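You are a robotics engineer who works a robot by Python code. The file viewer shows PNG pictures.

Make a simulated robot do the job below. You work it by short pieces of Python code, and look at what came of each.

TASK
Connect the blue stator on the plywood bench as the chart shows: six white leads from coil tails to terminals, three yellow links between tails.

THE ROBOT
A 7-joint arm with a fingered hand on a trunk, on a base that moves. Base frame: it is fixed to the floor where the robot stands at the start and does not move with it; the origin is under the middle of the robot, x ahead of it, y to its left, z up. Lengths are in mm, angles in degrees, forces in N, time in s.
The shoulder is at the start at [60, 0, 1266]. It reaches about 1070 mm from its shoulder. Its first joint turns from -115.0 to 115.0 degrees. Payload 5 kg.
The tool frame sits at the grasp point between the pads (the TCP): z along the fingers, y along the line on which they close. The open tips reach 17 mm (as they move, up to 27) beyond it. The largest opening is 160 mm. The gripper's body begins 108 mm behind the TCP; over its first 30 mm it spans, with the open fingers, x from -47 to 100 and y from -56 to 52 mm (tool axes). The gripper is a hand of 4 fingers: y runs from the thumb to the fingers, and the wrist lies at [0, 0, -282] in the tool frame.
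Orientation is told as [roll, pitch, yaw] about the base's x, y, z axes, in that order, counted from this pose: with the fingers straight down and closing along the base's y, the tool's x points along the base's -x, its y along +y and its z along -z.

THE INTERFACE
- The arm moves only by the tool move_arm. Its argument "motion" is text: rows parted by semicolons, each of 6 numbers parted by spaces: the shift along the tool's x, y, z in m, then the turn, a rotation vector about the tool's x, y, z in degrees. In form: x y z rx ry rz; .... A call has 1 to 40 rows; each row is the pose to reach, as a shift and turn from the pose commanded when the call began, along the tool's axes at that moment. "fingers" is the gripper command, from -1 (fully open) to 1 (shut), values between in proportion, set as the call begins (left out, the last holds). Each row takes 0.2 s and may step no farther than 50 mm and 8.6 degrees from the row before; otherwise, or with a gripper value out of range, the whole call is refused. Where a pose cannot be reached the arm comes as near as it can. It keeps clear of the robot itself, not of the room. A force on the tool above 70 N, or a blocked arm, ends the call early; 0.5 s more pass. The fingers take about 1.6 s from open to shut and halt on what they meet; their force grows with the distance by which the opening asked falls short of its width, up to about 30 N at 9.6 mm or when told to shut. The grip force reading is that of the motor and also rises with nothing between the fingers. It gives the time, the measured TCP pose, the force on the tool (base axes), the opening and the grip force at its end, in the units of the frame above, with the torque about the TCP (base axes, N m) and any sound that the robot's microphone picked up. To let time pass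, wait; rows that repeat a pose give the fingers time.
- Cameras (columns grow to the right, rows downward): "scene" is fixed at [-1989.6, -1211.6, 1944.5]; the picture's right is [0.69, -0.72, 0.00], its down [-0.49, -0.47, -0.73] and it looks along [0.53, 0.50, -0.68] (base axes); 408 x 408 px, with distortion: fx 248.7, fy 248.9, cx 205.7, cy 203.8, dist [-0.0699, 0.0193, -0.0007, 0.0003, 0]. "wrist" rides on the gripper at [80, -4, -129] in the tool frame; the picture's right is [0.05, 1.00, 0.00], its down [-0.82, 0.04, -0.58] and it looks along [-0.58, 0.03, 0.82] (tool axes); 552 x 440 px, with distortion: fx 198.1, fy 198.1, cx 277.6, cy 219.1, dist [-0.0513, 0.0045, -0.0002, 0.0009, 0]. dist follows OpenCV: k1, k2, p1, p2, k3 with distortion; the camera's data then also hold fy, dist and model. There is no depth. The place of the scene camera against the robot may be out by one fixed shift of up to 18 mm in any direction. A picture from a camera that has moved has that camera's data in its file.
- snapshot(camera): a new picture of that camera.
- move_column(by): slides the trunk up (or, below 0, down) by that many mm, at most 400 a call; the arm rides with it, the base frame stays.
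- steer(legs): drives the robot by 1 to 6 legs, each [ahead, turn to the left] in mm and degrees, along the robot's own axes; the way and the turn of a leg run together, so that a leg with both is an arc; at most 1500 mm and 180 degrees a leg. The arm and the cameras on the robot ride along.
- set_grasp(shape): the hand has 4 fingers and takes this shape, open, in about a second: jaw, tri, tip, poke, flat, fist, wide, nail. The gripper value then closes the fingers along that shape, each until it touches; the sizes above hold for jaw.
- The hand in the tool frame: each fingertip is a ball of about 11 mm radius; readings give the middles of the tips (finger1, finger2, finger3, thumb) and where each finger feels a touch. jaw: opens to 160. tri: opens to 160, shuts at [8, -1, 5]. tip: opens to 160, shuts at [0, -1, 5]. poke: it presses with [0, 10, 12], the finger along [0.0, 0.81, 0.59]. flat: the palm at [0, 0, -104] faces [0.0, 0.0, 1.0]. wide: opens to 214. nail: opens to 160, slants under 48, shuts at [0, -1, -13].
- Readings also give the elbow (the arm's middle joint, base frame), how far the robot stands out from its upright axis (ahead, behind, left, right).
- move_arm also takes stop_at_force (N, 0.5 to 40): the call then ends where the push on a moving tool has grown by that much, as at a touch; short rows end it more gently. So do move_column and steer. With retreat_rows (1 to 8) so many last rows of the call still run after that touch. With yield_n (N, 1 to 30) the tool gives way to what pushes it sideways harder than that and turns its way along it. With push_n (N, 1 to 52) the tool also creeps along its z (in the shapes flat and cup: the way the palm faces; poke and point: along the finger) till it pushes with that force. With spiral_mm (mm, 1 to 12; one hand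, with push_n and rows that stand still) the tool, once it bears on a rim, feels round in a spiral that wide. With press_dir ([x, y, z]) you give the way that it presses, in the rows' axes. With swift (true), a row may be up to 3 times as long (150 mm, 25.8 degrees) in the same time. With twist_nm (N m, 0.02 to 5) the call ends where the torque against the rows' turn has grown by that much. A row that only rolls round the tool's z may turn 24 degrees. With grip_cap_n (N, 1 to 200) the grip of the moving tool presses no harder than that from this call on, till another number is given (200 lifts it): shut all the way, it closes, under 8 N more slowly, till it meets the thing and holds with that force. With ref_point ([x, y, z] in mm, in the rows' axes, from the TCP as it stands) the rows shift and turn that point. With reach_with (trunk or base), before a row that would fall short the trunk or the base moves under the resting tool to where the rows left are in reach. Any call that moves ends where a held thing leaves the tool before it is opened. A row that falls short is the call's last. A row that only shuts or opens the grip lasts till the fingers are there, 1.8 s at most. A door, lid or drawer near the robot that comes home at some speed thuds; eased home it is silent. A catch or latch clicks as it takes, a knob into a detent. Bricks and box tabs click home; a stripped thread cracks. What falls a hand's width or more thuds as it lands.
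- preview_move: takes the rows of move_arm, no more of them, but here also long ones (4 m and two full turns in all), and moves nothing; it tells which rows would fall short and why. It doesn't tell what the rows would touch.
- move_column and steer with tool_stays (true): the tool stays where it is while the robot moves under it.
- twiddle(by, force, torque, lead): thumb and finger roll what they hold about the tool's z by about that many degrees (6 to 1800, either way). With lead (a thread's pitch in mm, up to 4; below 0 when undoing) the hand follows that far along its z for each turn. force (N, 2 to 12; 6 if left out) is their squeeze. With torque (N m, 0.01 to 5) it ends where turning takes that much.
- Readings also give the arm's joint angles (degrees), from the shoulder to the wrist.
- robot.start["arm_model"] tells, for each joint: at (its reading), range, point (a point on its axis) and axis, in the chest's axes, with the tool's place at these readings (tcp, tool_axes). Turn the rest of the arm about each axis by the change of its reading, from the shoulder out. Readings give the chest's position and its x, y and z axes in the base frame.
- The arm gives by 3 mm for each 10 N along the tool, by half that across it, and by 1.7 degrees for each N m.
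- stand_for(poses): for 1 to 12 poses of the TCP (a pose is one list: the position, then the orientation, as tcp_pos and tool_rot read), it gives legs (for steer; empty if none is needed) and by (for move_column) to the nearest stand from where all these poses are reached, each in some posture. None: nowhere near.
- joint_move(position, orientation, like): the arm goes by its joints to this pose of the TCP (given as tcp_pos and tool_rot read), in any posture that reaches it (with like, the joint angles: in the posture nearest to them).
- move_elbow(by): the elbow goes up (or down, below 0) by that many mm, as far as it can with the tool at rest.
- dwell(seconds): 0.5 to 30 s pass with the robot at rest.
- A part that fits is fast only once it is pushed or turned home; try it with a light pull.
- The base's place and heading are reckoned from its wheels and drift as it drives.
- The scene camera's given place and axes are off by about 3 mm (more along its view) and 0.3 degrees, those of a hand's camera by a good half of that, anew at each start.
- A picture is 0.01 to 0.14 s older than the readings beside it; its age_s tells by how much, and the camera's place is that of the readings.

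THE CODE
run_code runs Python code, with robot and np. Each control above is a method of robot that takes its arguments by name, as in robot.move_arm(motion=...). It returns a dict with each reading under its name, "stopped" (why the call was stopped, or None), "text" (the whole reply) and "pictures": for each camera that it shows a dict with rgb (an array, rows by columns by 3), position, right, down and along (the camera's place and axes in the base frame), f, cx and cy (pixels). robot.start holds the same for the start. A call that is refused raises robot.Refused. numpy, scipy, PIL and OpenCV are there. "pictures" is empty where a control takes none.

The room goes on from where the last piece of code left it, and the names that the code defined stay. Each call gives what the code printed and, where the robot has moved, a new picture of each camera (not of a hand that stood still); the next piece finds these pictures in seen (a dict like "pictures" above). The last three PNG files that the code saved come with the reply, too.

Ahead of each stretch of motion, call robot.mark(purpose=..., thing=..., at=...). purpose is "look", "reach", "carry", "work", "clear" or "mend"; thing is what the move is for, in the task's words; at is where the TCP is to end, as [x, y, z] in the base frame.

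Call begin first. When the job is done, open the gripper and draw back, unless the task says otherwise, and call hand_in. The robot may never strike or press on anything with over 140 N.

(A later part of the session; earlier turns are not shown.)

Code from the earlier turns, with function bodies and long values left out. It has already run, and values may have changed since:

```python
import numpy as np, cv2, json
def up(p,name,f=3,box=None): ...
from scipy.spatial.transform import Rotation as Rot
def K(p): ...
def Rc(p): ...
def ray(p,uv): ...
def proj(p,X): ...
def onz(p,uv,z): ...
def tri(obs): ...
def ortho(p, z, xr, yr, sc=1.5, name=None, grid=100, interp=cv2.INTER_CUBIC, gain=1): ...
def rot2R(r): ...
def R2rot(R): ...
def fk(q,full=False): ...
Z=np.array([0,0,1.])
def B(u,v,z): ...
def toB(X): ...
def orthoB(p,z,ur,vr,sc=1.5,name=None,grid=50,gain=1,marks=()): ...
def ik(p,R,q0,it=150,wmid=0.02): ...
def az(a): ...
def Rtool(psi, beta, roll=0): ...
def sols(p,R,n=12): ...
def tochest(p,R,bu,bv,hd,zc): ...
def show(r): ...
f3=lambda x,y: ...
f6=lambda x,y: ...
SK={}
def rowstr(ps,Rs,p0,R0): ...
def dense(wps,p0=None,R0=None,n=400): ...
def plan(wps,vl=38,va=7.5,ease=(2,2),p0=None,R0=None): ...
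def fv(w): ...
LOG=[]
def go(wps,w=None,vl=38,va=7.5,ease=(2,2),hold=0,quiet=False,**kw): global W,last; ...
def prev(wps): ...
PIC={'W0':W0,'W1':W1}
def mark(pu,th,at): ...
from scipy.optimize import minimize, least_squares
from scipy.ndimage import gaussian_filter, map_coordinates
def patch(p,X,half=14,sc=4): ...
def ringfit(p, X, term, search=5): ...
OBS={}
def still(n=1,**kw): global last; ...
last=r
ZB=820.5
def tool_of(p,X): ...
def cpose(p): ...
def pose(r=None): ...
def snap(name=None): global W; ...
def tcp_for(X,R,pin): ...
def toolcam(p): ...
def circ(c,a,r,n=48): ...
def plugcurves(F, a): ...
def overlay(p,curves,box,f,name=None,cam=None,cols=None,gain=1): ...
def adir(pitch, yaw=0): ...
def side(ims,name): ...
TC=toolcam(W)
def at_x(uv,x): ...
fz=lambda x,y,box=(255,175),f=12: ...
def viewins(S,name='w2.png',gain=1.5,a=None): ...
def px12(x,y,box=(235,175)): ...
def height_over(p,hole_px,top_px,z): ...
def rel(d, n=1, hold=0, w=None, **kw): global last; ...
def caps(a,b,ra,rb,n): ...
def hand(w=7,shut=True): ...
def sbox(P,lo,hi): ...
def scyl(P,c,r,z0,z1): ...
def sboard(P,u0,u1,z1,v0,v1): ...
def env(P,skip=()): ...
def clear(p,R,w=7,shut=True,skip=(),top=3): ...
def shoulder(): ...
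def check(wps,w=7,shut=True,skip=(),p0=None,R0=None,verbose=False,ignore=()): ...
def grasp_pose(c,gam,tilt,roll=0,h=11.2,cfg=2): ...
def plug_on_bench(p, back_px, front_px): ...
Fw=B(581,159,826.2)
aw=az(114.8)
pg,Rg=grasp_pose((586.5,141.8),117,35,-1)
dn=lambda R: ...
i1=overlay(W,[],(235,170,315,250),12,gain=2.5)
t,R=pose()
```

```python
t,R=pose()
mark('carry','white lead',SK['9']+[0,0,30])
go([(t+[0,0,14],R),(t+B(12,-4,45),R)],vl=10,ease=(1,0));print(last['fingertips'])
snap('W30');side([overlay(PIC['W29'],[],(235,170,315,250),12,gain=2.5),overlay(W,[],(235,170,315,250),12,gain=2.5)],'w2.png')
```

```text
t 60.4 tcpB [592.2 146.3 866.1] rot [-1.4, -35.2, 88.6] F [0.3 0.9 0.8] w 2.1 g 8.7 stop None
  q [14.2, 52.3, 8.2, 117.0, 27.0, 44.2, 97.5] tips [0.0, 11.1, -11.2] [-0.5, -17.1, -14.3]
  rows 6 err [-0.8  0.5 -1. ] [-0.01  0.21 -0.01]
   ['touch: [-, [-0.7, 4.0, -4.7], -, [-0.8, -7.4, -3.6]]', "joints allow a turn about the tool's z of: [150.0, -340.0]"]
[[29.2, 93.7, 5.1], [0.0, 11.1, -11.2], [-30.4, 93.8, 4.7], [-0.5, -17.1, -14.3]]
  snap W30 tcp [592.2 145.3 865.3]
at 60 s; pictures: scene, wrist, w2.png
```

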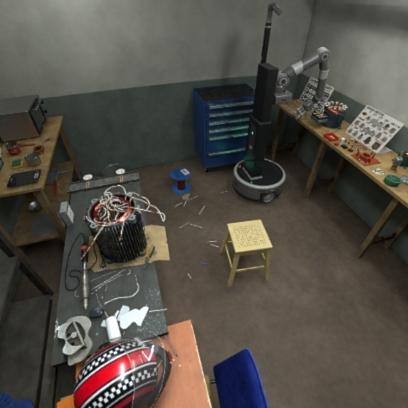

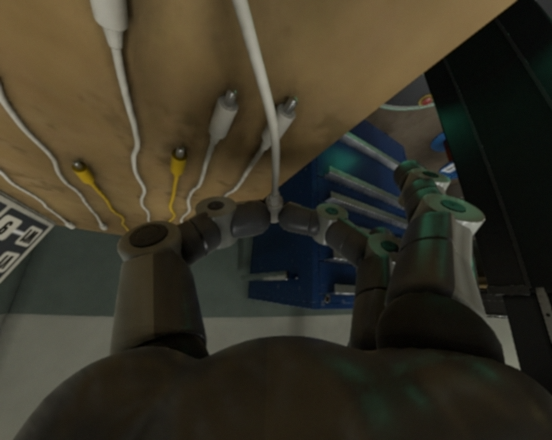

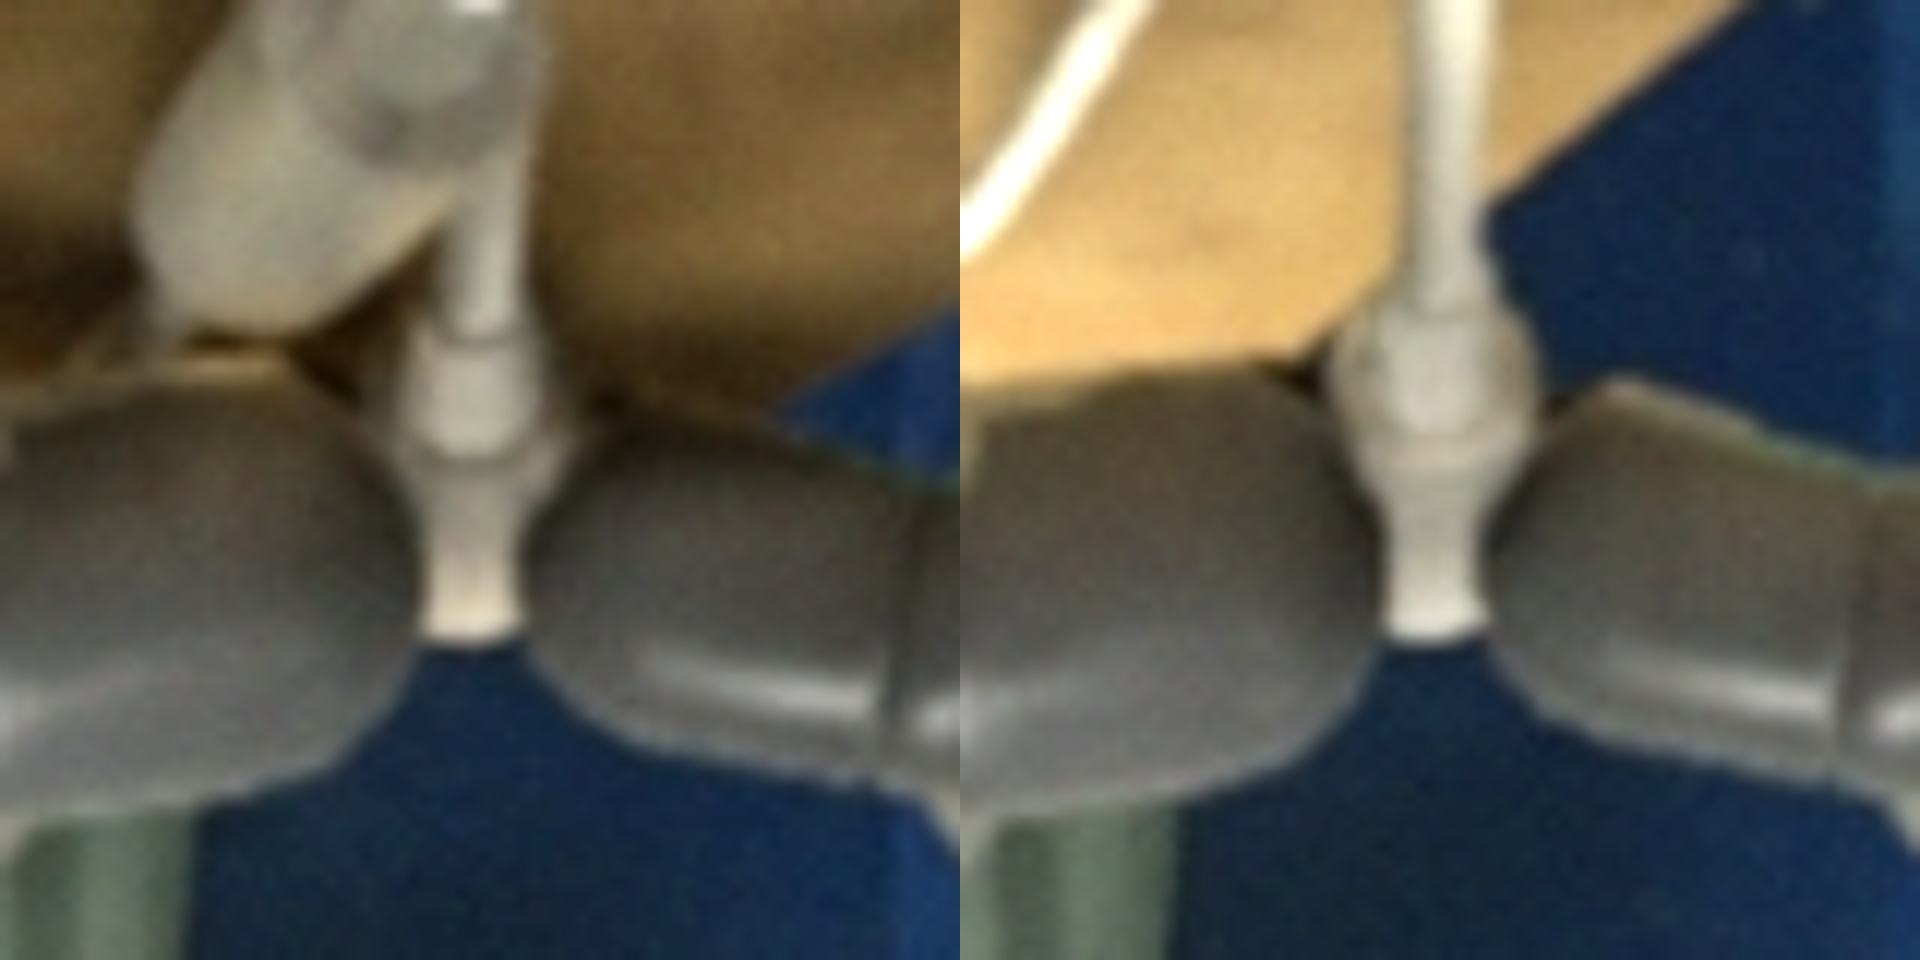

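```python
# plug seat from the pick: fit pitch and place to the picture
t,R=PIC['W28']['tcp']
print('bench plug in tool',((B(586.5,141.8,826.2)-t)@R).round(1))
def seat(pitch,along,z0=-3.5,y=-2.3,yaw=0):
    a=adir(pitch,yaw);c=np.array([0,y,z0]);return c+a*along,a
ims=[]
for n,(pi,al,z0) in {'W28':(35,12,-4.5),'W30':(33,12,-3.5)}.items():
    F,a=seat(pi,al,z0);ims.append(overlay(PIC[n],plugcurves(F,a),(250,180,300,240),16,cam=TC,gain=2.5))
side(ims,'w2.png')
F,a=seat(33,12,-3.5);PIN=F+10*a
R9=Rtool(75,57);t9=tcp_for(SK['9']+[0,0,25],R9,PIN)
wp=[(B(620,95,1010),Rtool(-55,-8)),(B(665,-40,1230),Rtool(-5,15)),(B(720,-260,1240),Rtool(45,38)),(B(795,-275,1140),Rtool(70,55)),(t9,R9)]
check(wp);prev(wp);print(len(plan(wp,32,7)[0]))
print(clear(tcp_for(SK['9']+[0,0,-10],R9,PIN),R9,top=5))
```

```text
bench plug in tool [ 5.5 -0.9 -9.4]
n 69 wrist dist 421 738 min at 12 [(26.4, 'f3', 'poster', 63), (27.8, 'cam', 'board', 0), (28.6, 'cam', 'box', 0), (38.9, 'f3', 'tags', 68), (41.2, 'f2', 'tails', 68)]
every row is in reach
fingertips at the last pose, as now bent (base frame): [[734.0, -601.0, 1099.0], [654.0, -564.0, 1082.0], [711.0, -624.0, 1048.0], [632.0, -546.0, 1084.0]]
34
[(7.3, 'f2', 'tails'), (12.3, 'f2', 'tags'), (38.3, 'f2', 'coil'), (50.7, 'f3', 'poster'), (50.9, 'f3', 'stator')]
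at 60 s; pictures: scene, wrist, w2.png
```

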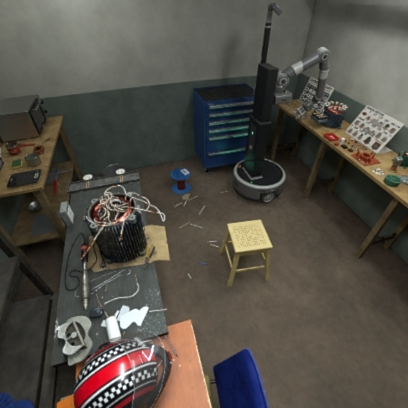

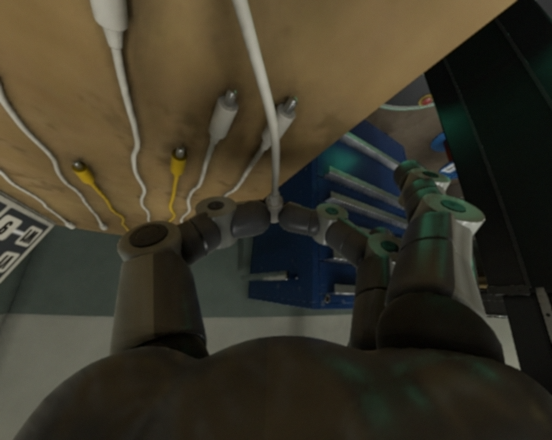

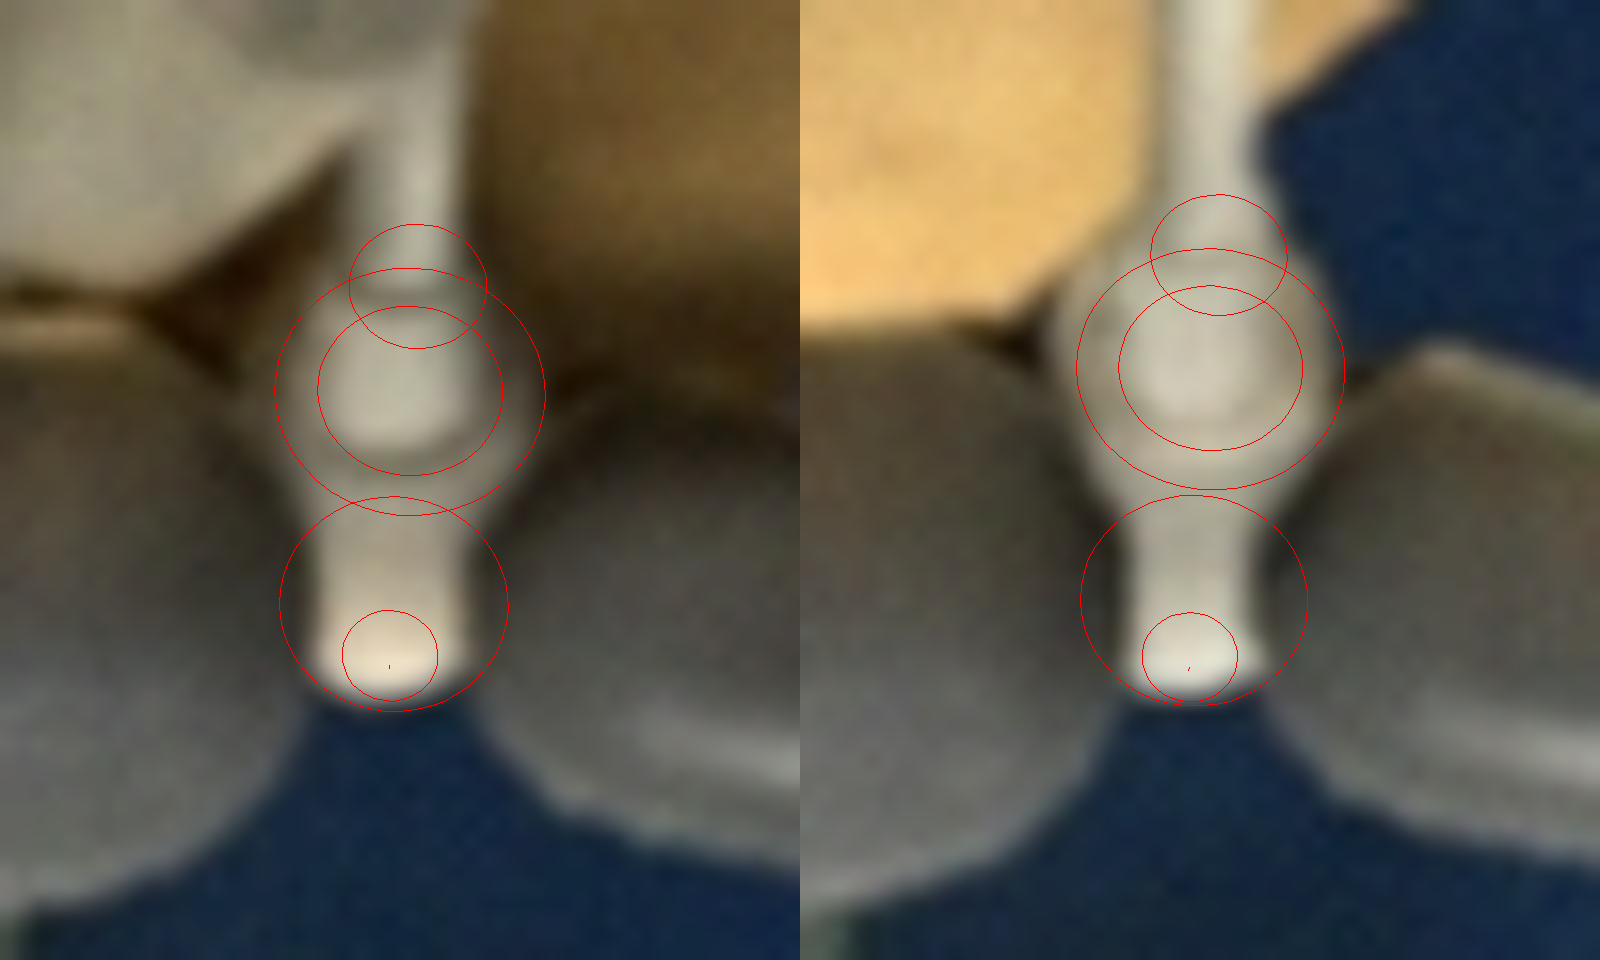

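```python
go(wp,vl=32,va=7);print(last['fingertips'])
snap('W31');up(W,'w.png',3)
overlay(W,plugcurves(F,a)+[circ((SK['9']-pose()[0])@pose()[1],pose()[1].T@Z,8)],(240,180,310,260),14,'w2.png',cam=TC,gain=1.3)
```

```text
t 67.8 tcpB [ 838.8 -158.9 1077.9] rot [-0.4, 57.0, -135.1] F [-0.3  0.4 -0.2] w 0.8 g 9.0 stop None
  q [35.3, 61.0, -6.0, 63.5, 20.1, 109.3, -76.9] tips [0.0, 11.1, -9.6] [0.4, -15.7, -14.1]
  rows 34 err [ 1.2 -0.9  3.2] [ 0.15  0.15 -0.26]
   ['touch: [-, [3.3, 4.2, -0.9], -, [1.8, -7.1, -2.3]]', "joints allow a turn about the tool's z of: [290.0, -140.0]"]
[[29.2, 93.7, 5.1], [0.0, 11.1, -9.6], [-30.4, 93.8, 4.7], [0.4, -15.7, -14.1]]
  snap W31 tcp [ 839.4 -157.4 1076.6]
at 68 s; pictures: scene, wrist, w.png, w2.png
```

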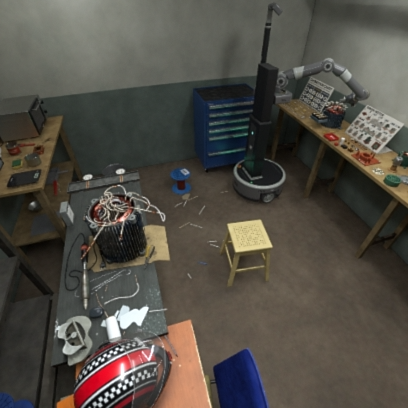

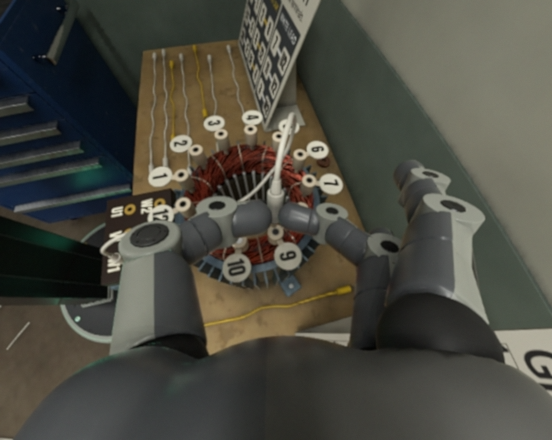

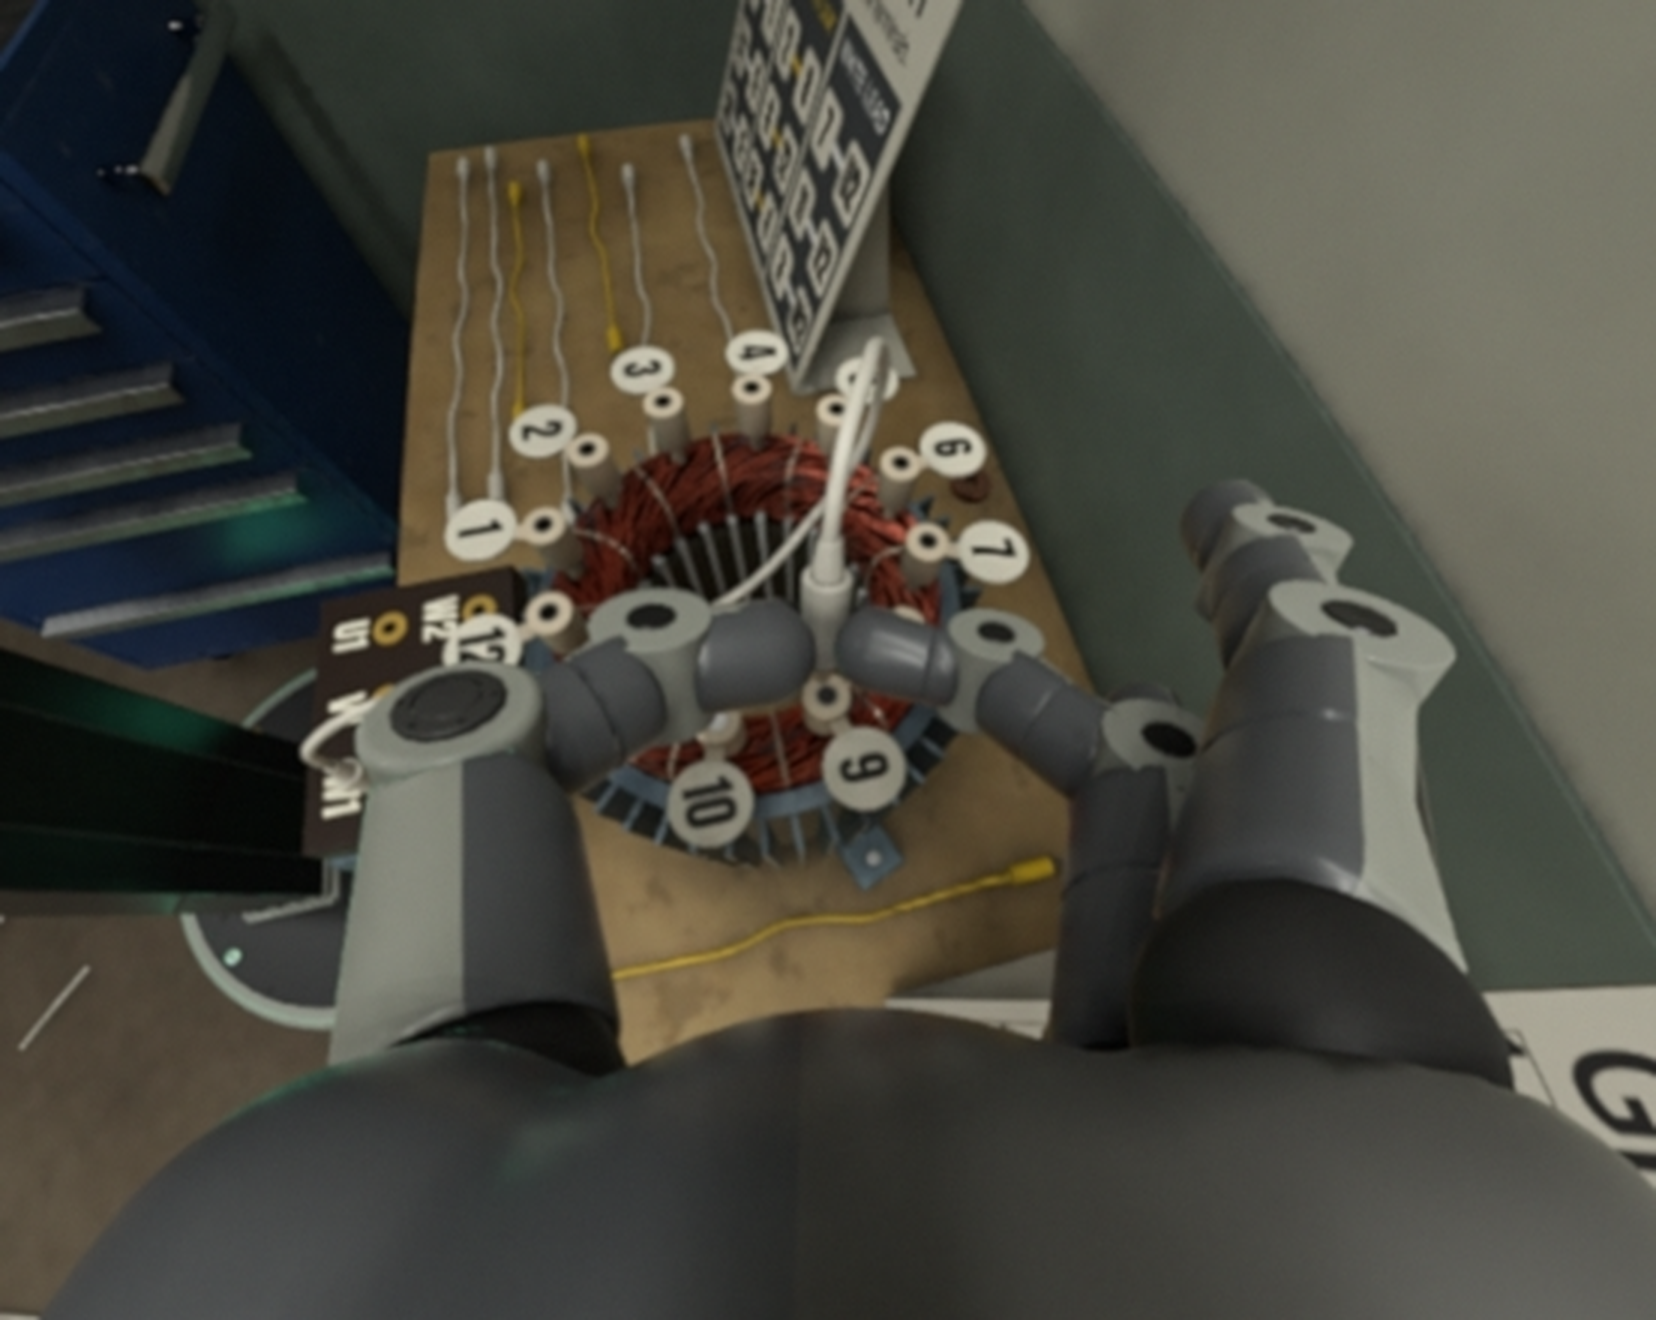

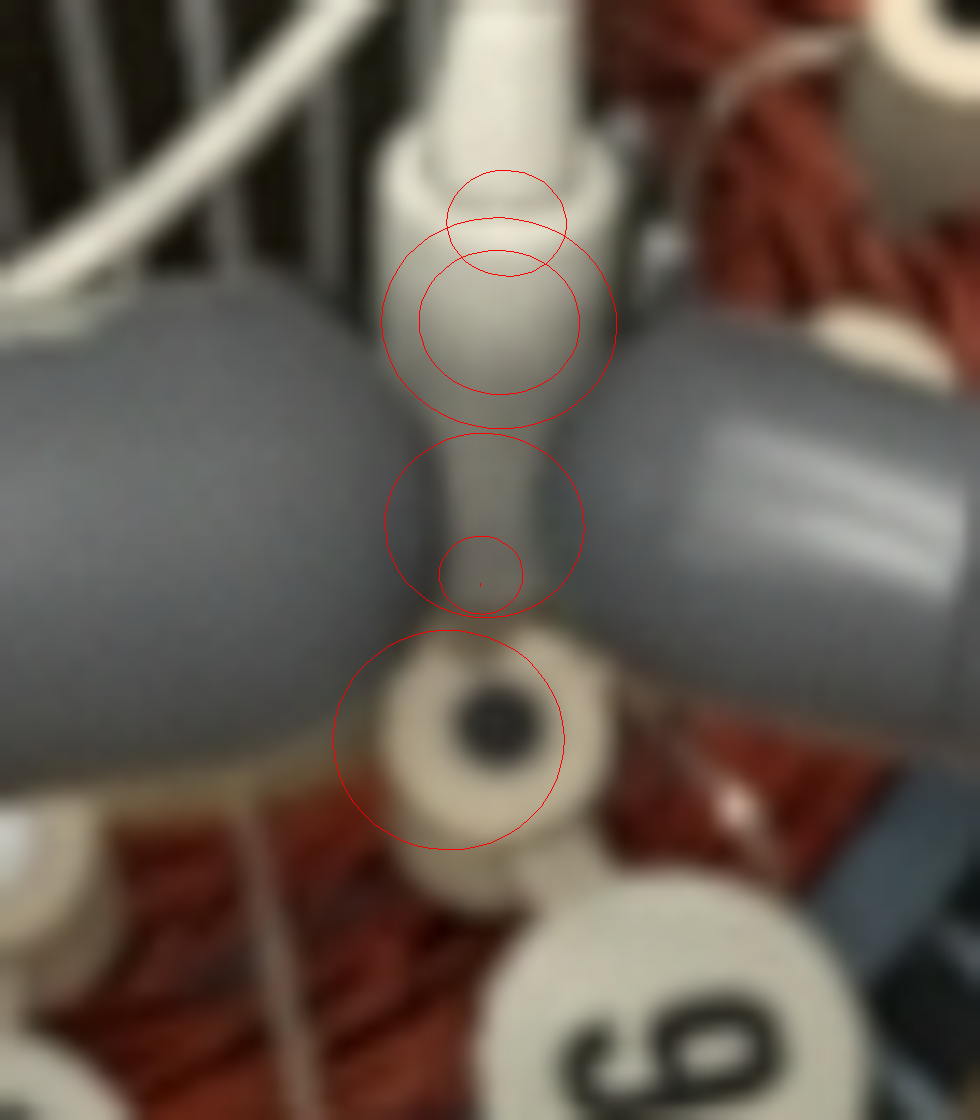

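```python
W31=PIC['W31']
o3={'1':(543,524),'2':(587,449),'3':(662,402),'4':(752,386),'6':(901,463),'7':(928,541),'9':(827,695),'12':(549,611)}
def holefit(p,uv,rad=2.6):
    # centroid of the dark spot
    g=p['rgb'].astype(float).mean(2);c=np.array(uv,float)
    for _ in range(6):
        xs=np.arange(-rad,rad+.01,.25);X_,Y_=np.meshgrid(xs,xs);m=np.hypot(X_,Y_)<=rad
        v=map_coordinates(g,[c[1]+Y_,c[0]+X_],order=3);w=np.clip(np.percentile(v[m],75)-v,0,None)*m
        c=c+np.array([(w*X_).sum(),(w*Y_).sum()])/w.sum()
    return c
for k,uv in o3.items():
    OBS[('W31',k)]=holefit(W31,f3(*uv),3.2)
    X,e=tri([(PIC[n],OBS[(n,k)]) for n in ('W1','W2','W31') if (n,k) in OBS]);print(k,(OBS[('W31',k)]-f3(*uv)).round(1),toB(X).round(1),toB(SK[k]).round(1),toB(onz(W31,OBS[('W31',k)],1029.6)).round(1),e)
ims=[]
for pi,al,z0 in [(0,10,-2),(6,10,-2),(12,9.5,-2)]:
    F,a=seat(pi,al,z0);ims.append(overlay(W31,plugcurves(F,a),(258,168,294,236),16,cam=TC,gain=1.4))
side(ims,'w2.png')
```

```text
1 [-0.1  0. ] [ 751.   -72.9 1027.7] [ 748.7  -72.9 1030.2] [ 752.6  -73.6 1029.6] [array([0.7, 0.6]), array([-0.3,  0.3]), array([-0.8,  0.8])]
2 [-0.1 -0.1] [ 769.5  -41.6 1027.8] [ 767.5  -41.9 1029.6] [ 770.8  -42.2 1029.6] [array([0.5, 0.6]), array([-0. ,  0.2]), array([-0.7,  0.8])]
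3 [ 0.1 -0.3] [ 801.3  -23.8 1028.1] [ 799.1  -24.2 1029.6] [ 802.3  -24.2 1029.6] [array([0.3, 0.7]), array([-0.6,  0.8])]
4 [-0.3  0.3] [ 837.7  -24.1 1028.3] [ 835.3  -24.5 1029.6] [ 838.7  -24.2 1029.6] [array([0.3, 0.7]), array([-0.7,  0.9])]
6 [-0.2 -0.2] [ 887.3  -74.4 1028.4] [ 884.5  -74.4 1029.6] [ 888.1  -74.2 1029.6] [array([0.2, 0.7]), array([-0.8,  0.9])]
7 [-0.1 -0.2] [ 887.1 -110.9 1028.4] [ 884.3 -110.7 1029.6] [ 888.  -110.6 1029.6] [array([0.3, 0.7]), array([-0.9,  1. ])]
9 [-0.2 -0. ] [ 837.1 -160.6 1028. ] [ 834.6 -160.2 1029.7] [ 838.2 -160.  1029.6] [array([0.4, 0.6]), array([ 0.3, -0. ]), array([-1. ,  1.4])]
12 [-0.3  0.3] [ 750.9 -109.8 1027.8] [ 749.1 -109.8 1029.6] [ 752.4 -110.  1029.6] [array([0.6, 0.6]), array([-0.8,  0.9])]
at 68 s; pictures: w2.png
```

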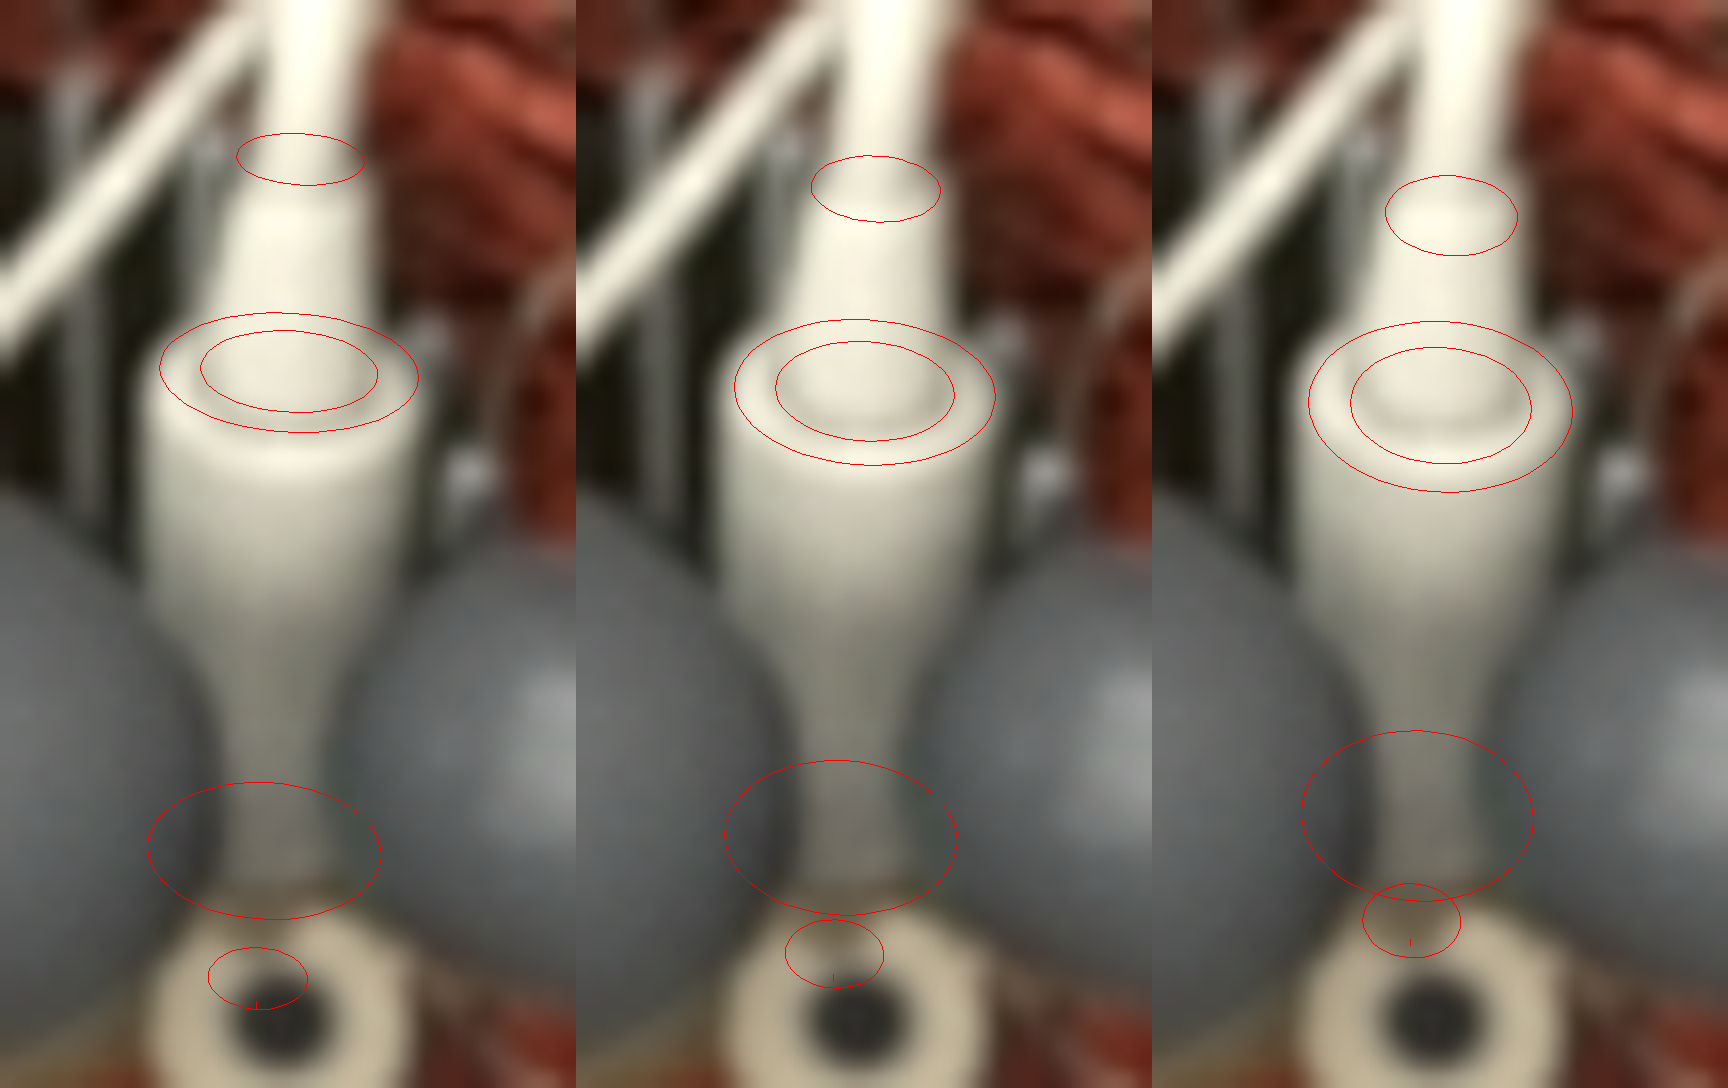

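```python
F,a=seat(12,9,-1.6,-2.4);PIN=F+10*a
S=B(838,-160.2,1029)
R9=Rtool(76,78);t9=tcp_for(S+[0,0,9],R9,PIN)
check([(t9,R9)]);print(clear(tcp_for(S+[0,0,-10],R9,PIN),R9,top=5))
go([(t9,R9)],vl=10,va=5,ease=(1,1))
snap('W32')
def viewins(S,a,name='w2.png',gain=1.4,box=(245,168,305,258),f=12,r=8):
    t,R=pose();St=(S-t)@R;d=toB(R@(St-PIN));print('hole-pin (bench)',d.round(1),'tool',(St-PIN).round(1),'axis tilt',toB(R@a).round(3))
    return overlay(W,plugcurves(PIN-10*a,a)+[circ(St,R.T@Z,r),circ(St,R.T@Z,2.8)],box,f,name,cam=TC,gain=gain,cols=[(255,0,0)]*6+[(0,200,255)]*2)
side([viewins(S,a,None),overlay(W,[],(245,168,305,258),12,gain=1.4)],'w2.png')
```

```text
n 7 wrist dist 709 742 min at 0 [(18.2, 'thumb', 'tails', 6), (24.9, 'thumb', 'tags', 6), (47.6, 'f3', 'poster', 6), (50.8, 'thumb', 'coil', 6), (59.2, 'f3', 'stator', 6)]
[(-0.8, 'thumb', 'tails'), (6.0, 'thumb', 'tags'), (31.8, 'thumb', 'coil'), (42.8, 'f3', 'poster'), (46.0, 'f3', 'stator')]
t 69.3 tcpB [ 838.9 -158.8 1056.6] rot [2.2, 77.8, -131.3] F [ 0.1  0.2 -0.8] w 0.9 g 9.0 stop None
  q [43.1, 76.8, 4.3, 49.6, 15.2, 126.9, -86.9] tips [0.0, 11.1, -9.6] [0.4, -15.7, -14.1]
  rows 6 err [-1.8  0.5 -0.1] [-0.46 -0.21  0.05]
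   ['touch: [-, [2.4, 3.8, -1.0], -, [2.8, -6.8, -2.2]]', "joints allow a turn about the tool's z of: [290.0, -120.0]"]
  snap W32 tcp [ 839.9 -159.9 1055.5]
hole-pin (bench) [ 0.7  0.7 -7.8] tool [-7.5  0.4  2.5] axis tilt [ 0.008 -0.004 -1.   ]
at 69 s; pictures: scene, wrist, w2.png
```

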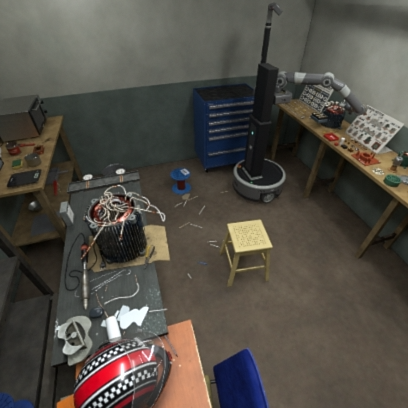

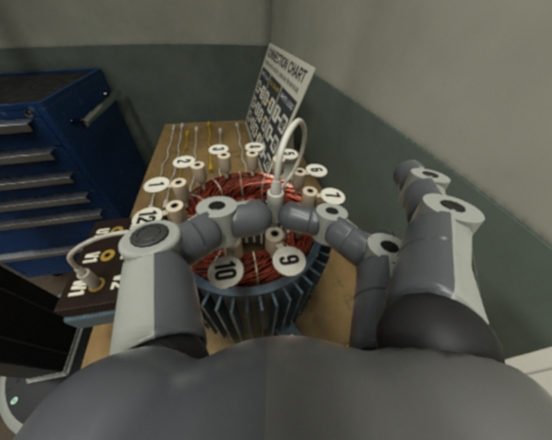

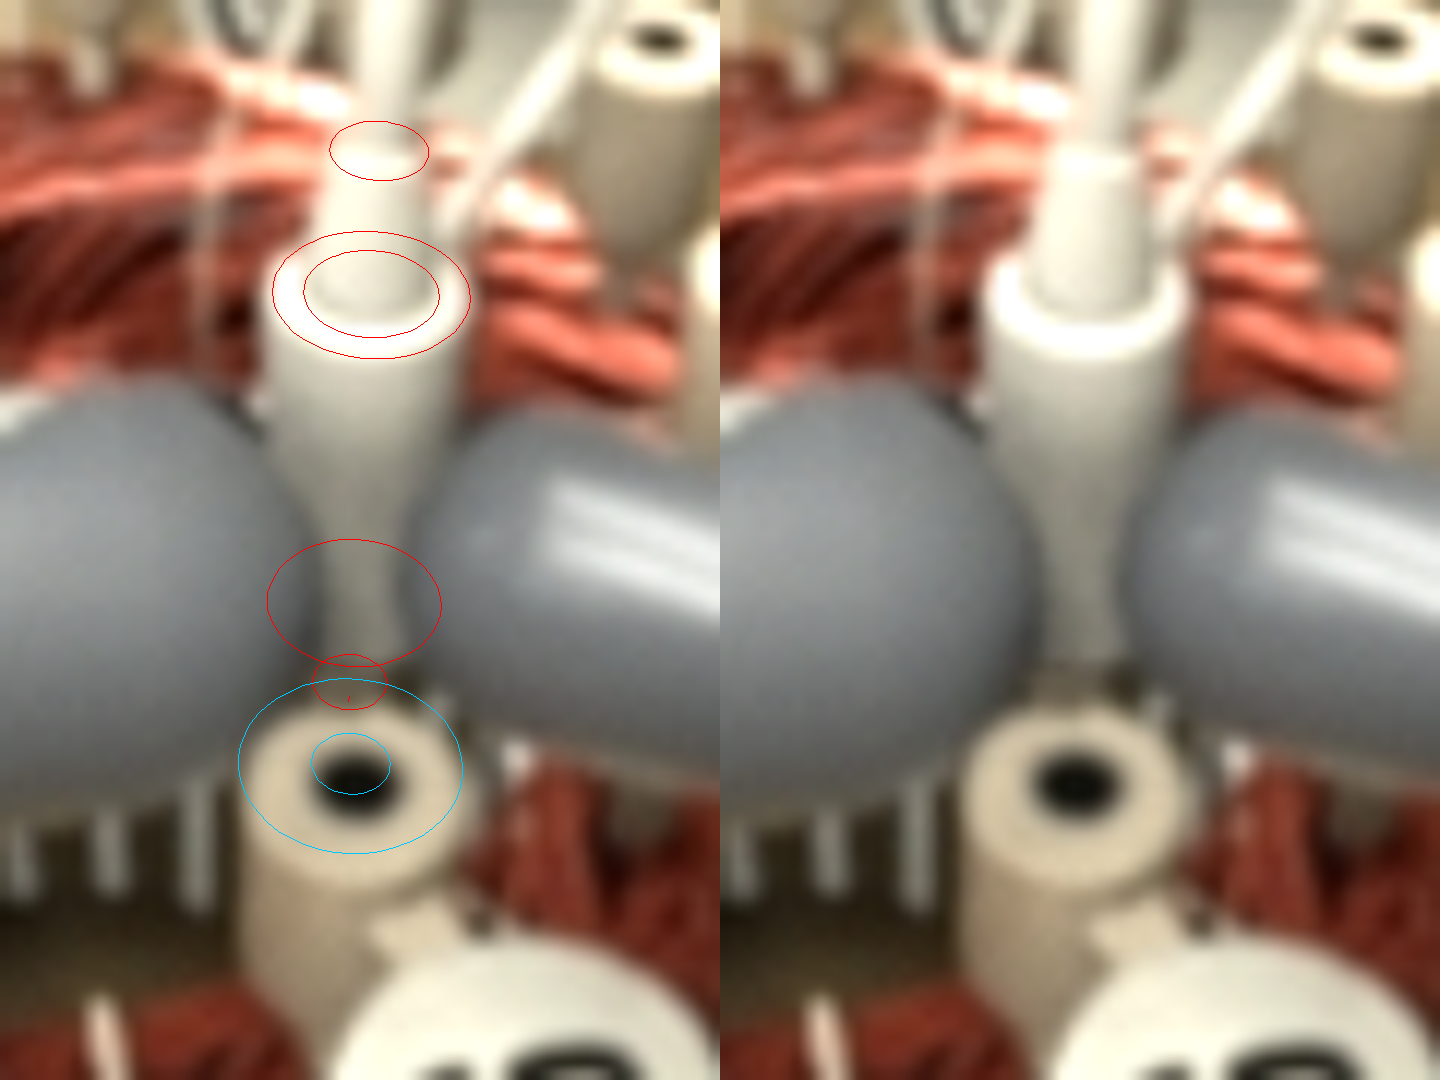

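```python
W32=PIC['W32']
for k in ['1','2','3','4','6','7','9','12']:
    uv=proj(W32,B(*toB(onz(W31,OBS[('W31',k)],1028.5))))
    OBS[('W32',k)]=holefit(W32,uv,2.5 if k!='9' else 4);print(k,(OBS[('W32',k)]-uv).round(1),end=' ')
print()
TERM={'U1':(0,1),'V1':(0,0),'W1':(0,-1),'W2':(1,1),'U2':(1,0),'V2':(1,-1)}
def model(x,k):
    cu,cv,zr,Rr,rot,d0,du,dv,zt=x[:9]
    if k in TERM: i,j=TERM[k];q=np.array([-d0+i*du,j*dv,zt])
    else: an=np.radians(180-15-30*(int(k)-1));q=np.array([Rr*np.cos(an),Rr*np.sin(an),zr])
    c,s_=np.cos(np.radians(rot)),np.sin(np.radians(rot))
    return B(cu+c*q[0]-s_*q[1],cv+s_*q[0]+c*q[1],q[2])
def camadj(p,ext,dp):
    R=Rc(p);q=dict(p);q['position']=p['position']+R.T@ext[:3]+dp[:3]
    Rn=Rot.from_rotvec(ext[3:]+dp[3:],degrees=True).as_matrix()@R;q['right'],q['down'],q['along']=Rn;return q
def bundle():
    names=sorted({n for n,k in OBS});x0=np.r_[818,-92,1029,70.2,0,178,44,40,943,np.zeros(6+6*len(names))]
    def res(x):
        o=[x[9:12]/1.5,x[12:15]/.2]
        for i,n in enumerate(names):
            dp=x[15+6*i:21+6*i];c=camadj(PIC[n],x[9:15],dp);o+=[dp[:3]/.8,dp[3:]/.08]
            ks=[k for m,k in OBS if m==n];o.append((proj(c,np.array([model(x,k) for k in ks]))-np.array([OBS[(n,k)] for k in ks])).ravel()/.25)
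        return np.concatenate(o)
    o=least_squares(res,x0,loss='soft_l1');x=o.x
    cov=np.linalg.inv(o.jac.T@o.jac)
    print(x[:15].round(2),'\nsd',np.sqrt(np.diag(cov))[:15].round(2),'rms',np.sqrt((o.fun**2).mean()))
    for i,n in enumerate(names): print(n,x[15+6*i:21+6*i].round(2))
    return x,names
XB,names=bundle()
i=names.index('W32');c=camadj(W32,XB[9:15],XB[15+6*i:21+6*i])
Xc=Rc(c)@(model(XB,'9')-c['position']);print('range to hole',np.linalg.norm(Xc))
S=W32['position']+ray(W32,OBS[('W32','9')])*np.linalg.norm(Xc);print(toB(S));viewins(S,a,None)
```

```text
1 [-0.2  1.6] 2 [-0.1  1.2] 3 [-0.   0.9] 4 [0.1 0.9] 6 [0.3 1.1] 7 [0.4 1.4] 9 [0.3 2.1] 12 [-0.2  1.8] 
[ 8.2161e+02 -9.1330e+01  1.0254e+03  7.1370e+01 -3.0000e-01  1.7941e+02
  4.4860e+01  3.9980e+01  9.3949e+02  1.2100e+00  5.0000e-01  8.0000e-01
  7.0000e-02 -1.0000e-01 -4.0000e-02] 
sd [1.2  0.67 1.18 0.31 0.15 0.77 0.29 0.23 1.41 0.95 0.71 1.34 0.1  0.11
 0.14] rms 0.432650711957137
W1 [ 0.21  0.25  1.19  0.03 -0.02  0.03]
W11 [ 0.33 -0.31  0.18 -0.01 -0.01  0.  ]
W2 [-0.04  0.01 -1.77 -0.04 -0.    0.  ]
W31 [-0.48 -0.4   0.02  0.02  0.   -0.01]
W32 [-0.06  0.46 -0.14  0.01  0.01 -0.03]
range to hole 171.62209841704674
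[ 838.54228414 -160.38182621 1026.53606784]
hole-pin (bench) [  1.2   0.5 -10.3] tool [-9.9  1.   3. ] axis tilt [ 0.008 -0.004 -1.   ]
at 69 s; pictures: none, as the robot has not moved
```

```python
t,R=pose()
S=W32['position']+ray(W32,OBS[('W32','9')])*171.0
mark('work','white lead',tcp_for(S+[0,0,-10],R,PIN))
go([(tcp_for(S+[0,0,3],R,PIN),R),(tcp_for(S+[0,0,-4.5],R,PIN),R)],vl=2.5,ease=(0,0),stop_at_force=3)
snap('W33');side([viewins(S,a,None),overlay(W,[],(245,168,305,258),12,gain=1.6)],'w2.png')
```

```text
t 71.6 tcpB [ 841.2 -158.7 1043.8] rot [2.0, 77.8, -131.5] F [0.4 0.  0.1] w 0.9 g 19.1 stop stopped in row 6: the force on the tool changed by as much as was asked; the commanded pose now lies on the row's line, as far along as the tool got
  q [43.0, 78.6, 4.4, 48.0, 15.2, 126.5, -86.7] tips [0.3, 11.7, -11.4] [0.4, -15.7, -14.1]
  rows 6 err [0.2 1.1 2.6] [ 0.01  0.14 -0.  ]
   ['touch: [-, [1.1, 3.4, -0.4], -, [0.8, -8.1, -1.4]]', "joints allow a turn about the tool's z of: [290.0, -120.0]", "stopped in row 6: the force on the tool changed by as much as was asked; the commanded pose now lies on the row's line, as far along as the tool got"]
  snap W33 tcp [ 840.5 -159.8 1043.3]
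hole-pin (bench) [0.5 0.1 2.4] tool [ 2.4  0.5 -0.3] axis tilt [ 0.006 -0.003 -1.   ]
at 72 s; pictures: scene, wrist, w2.png
```

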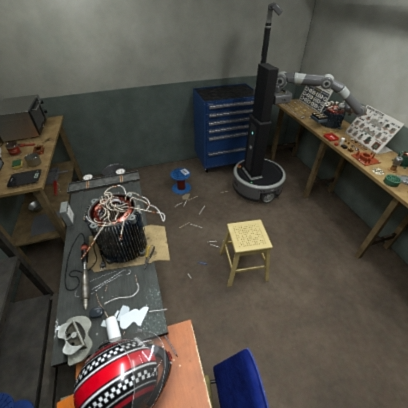

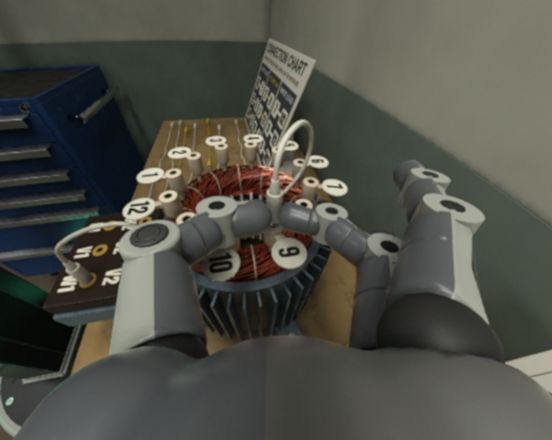

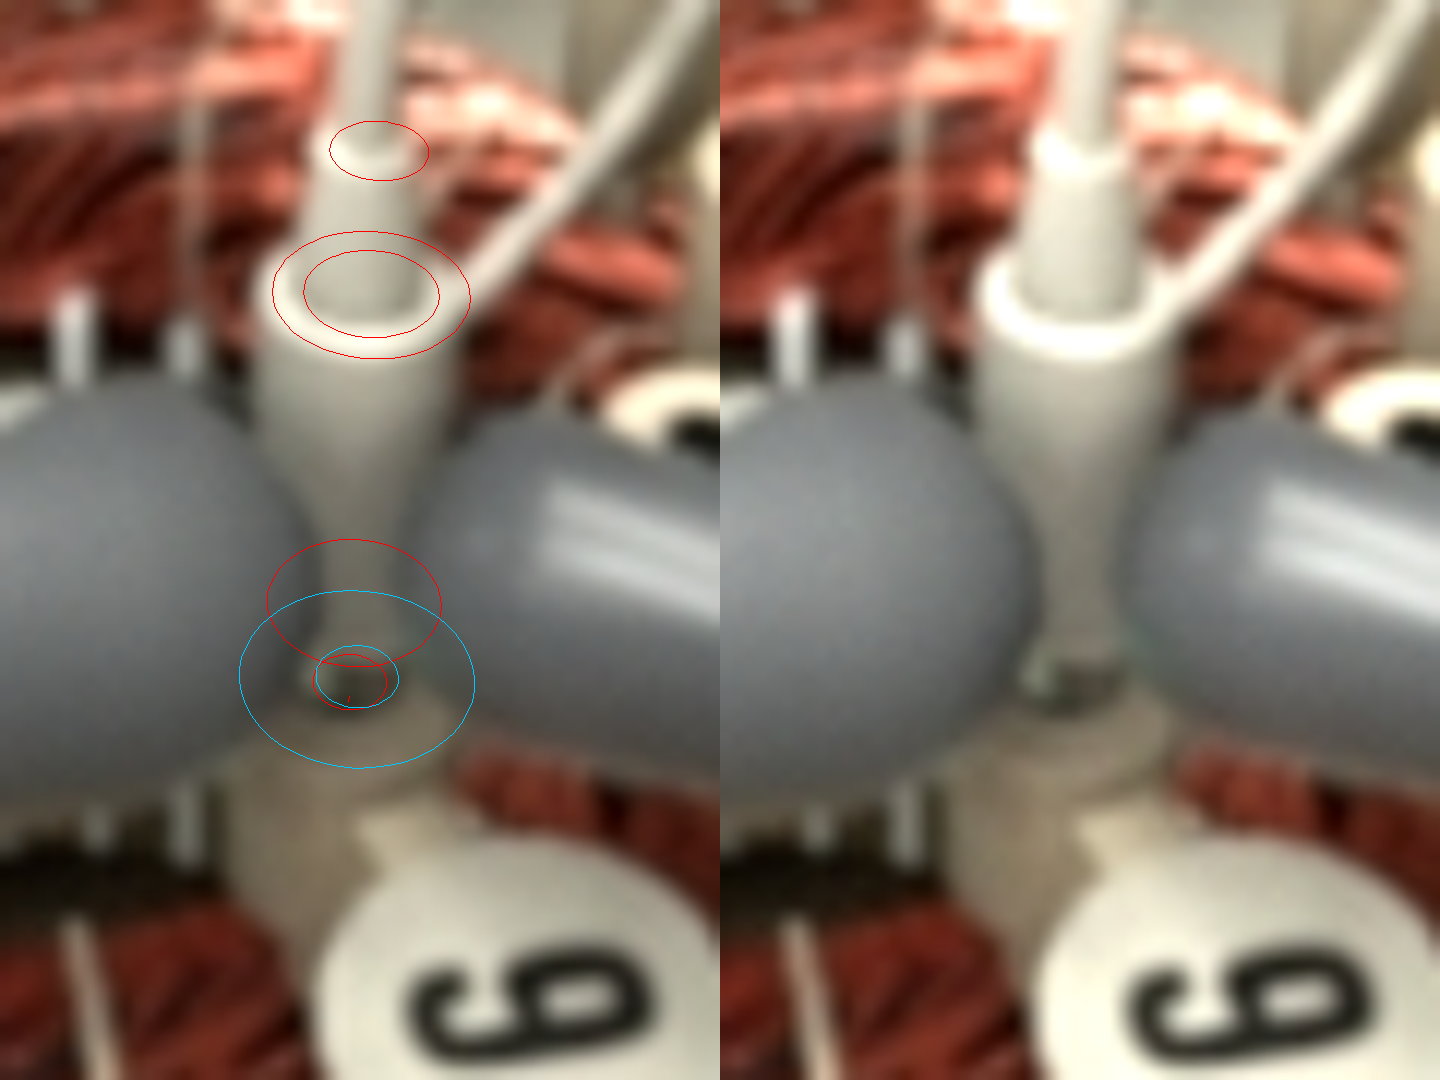

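```python
rel([0,0,-12],8,hold=1,fingers=1,grip_cap_n=30,stop_at_force=17)
snap('W34');side([viewins(S,a,None),overlay(W,[],(245,168,305,258),12,gain=1.6)],'w2.png')
```

```text
t 73.5 tcpB [ 841.6 -160.5 1035.1] rot [2.9, 78.0, -130.8] F [ 0.7 -1.4  9. ] w 0.3 g 29.6 stop None
  q [43.1, 79.9, 4.6, 46.7, 15.2, 126.6, -86.8] tips [0.3, 11.7, -11.4] [0.0, -16.0, -13.4]
   ['touch: [-, [2.1, 4.7, -2.0], -, [3.0, -9.1, -1.2]]', 'heard: snap']
  snap W34 tcp [ 841.9 -160.4 1034.4]
hole-pin (bench) [-1.   0.7 11.4] tool [11.2 -1.  -1.9] axis tilt [ 0.011 -0.002 -1.   ]
at 74 s; pictures: scene, wrist, w2.png
```

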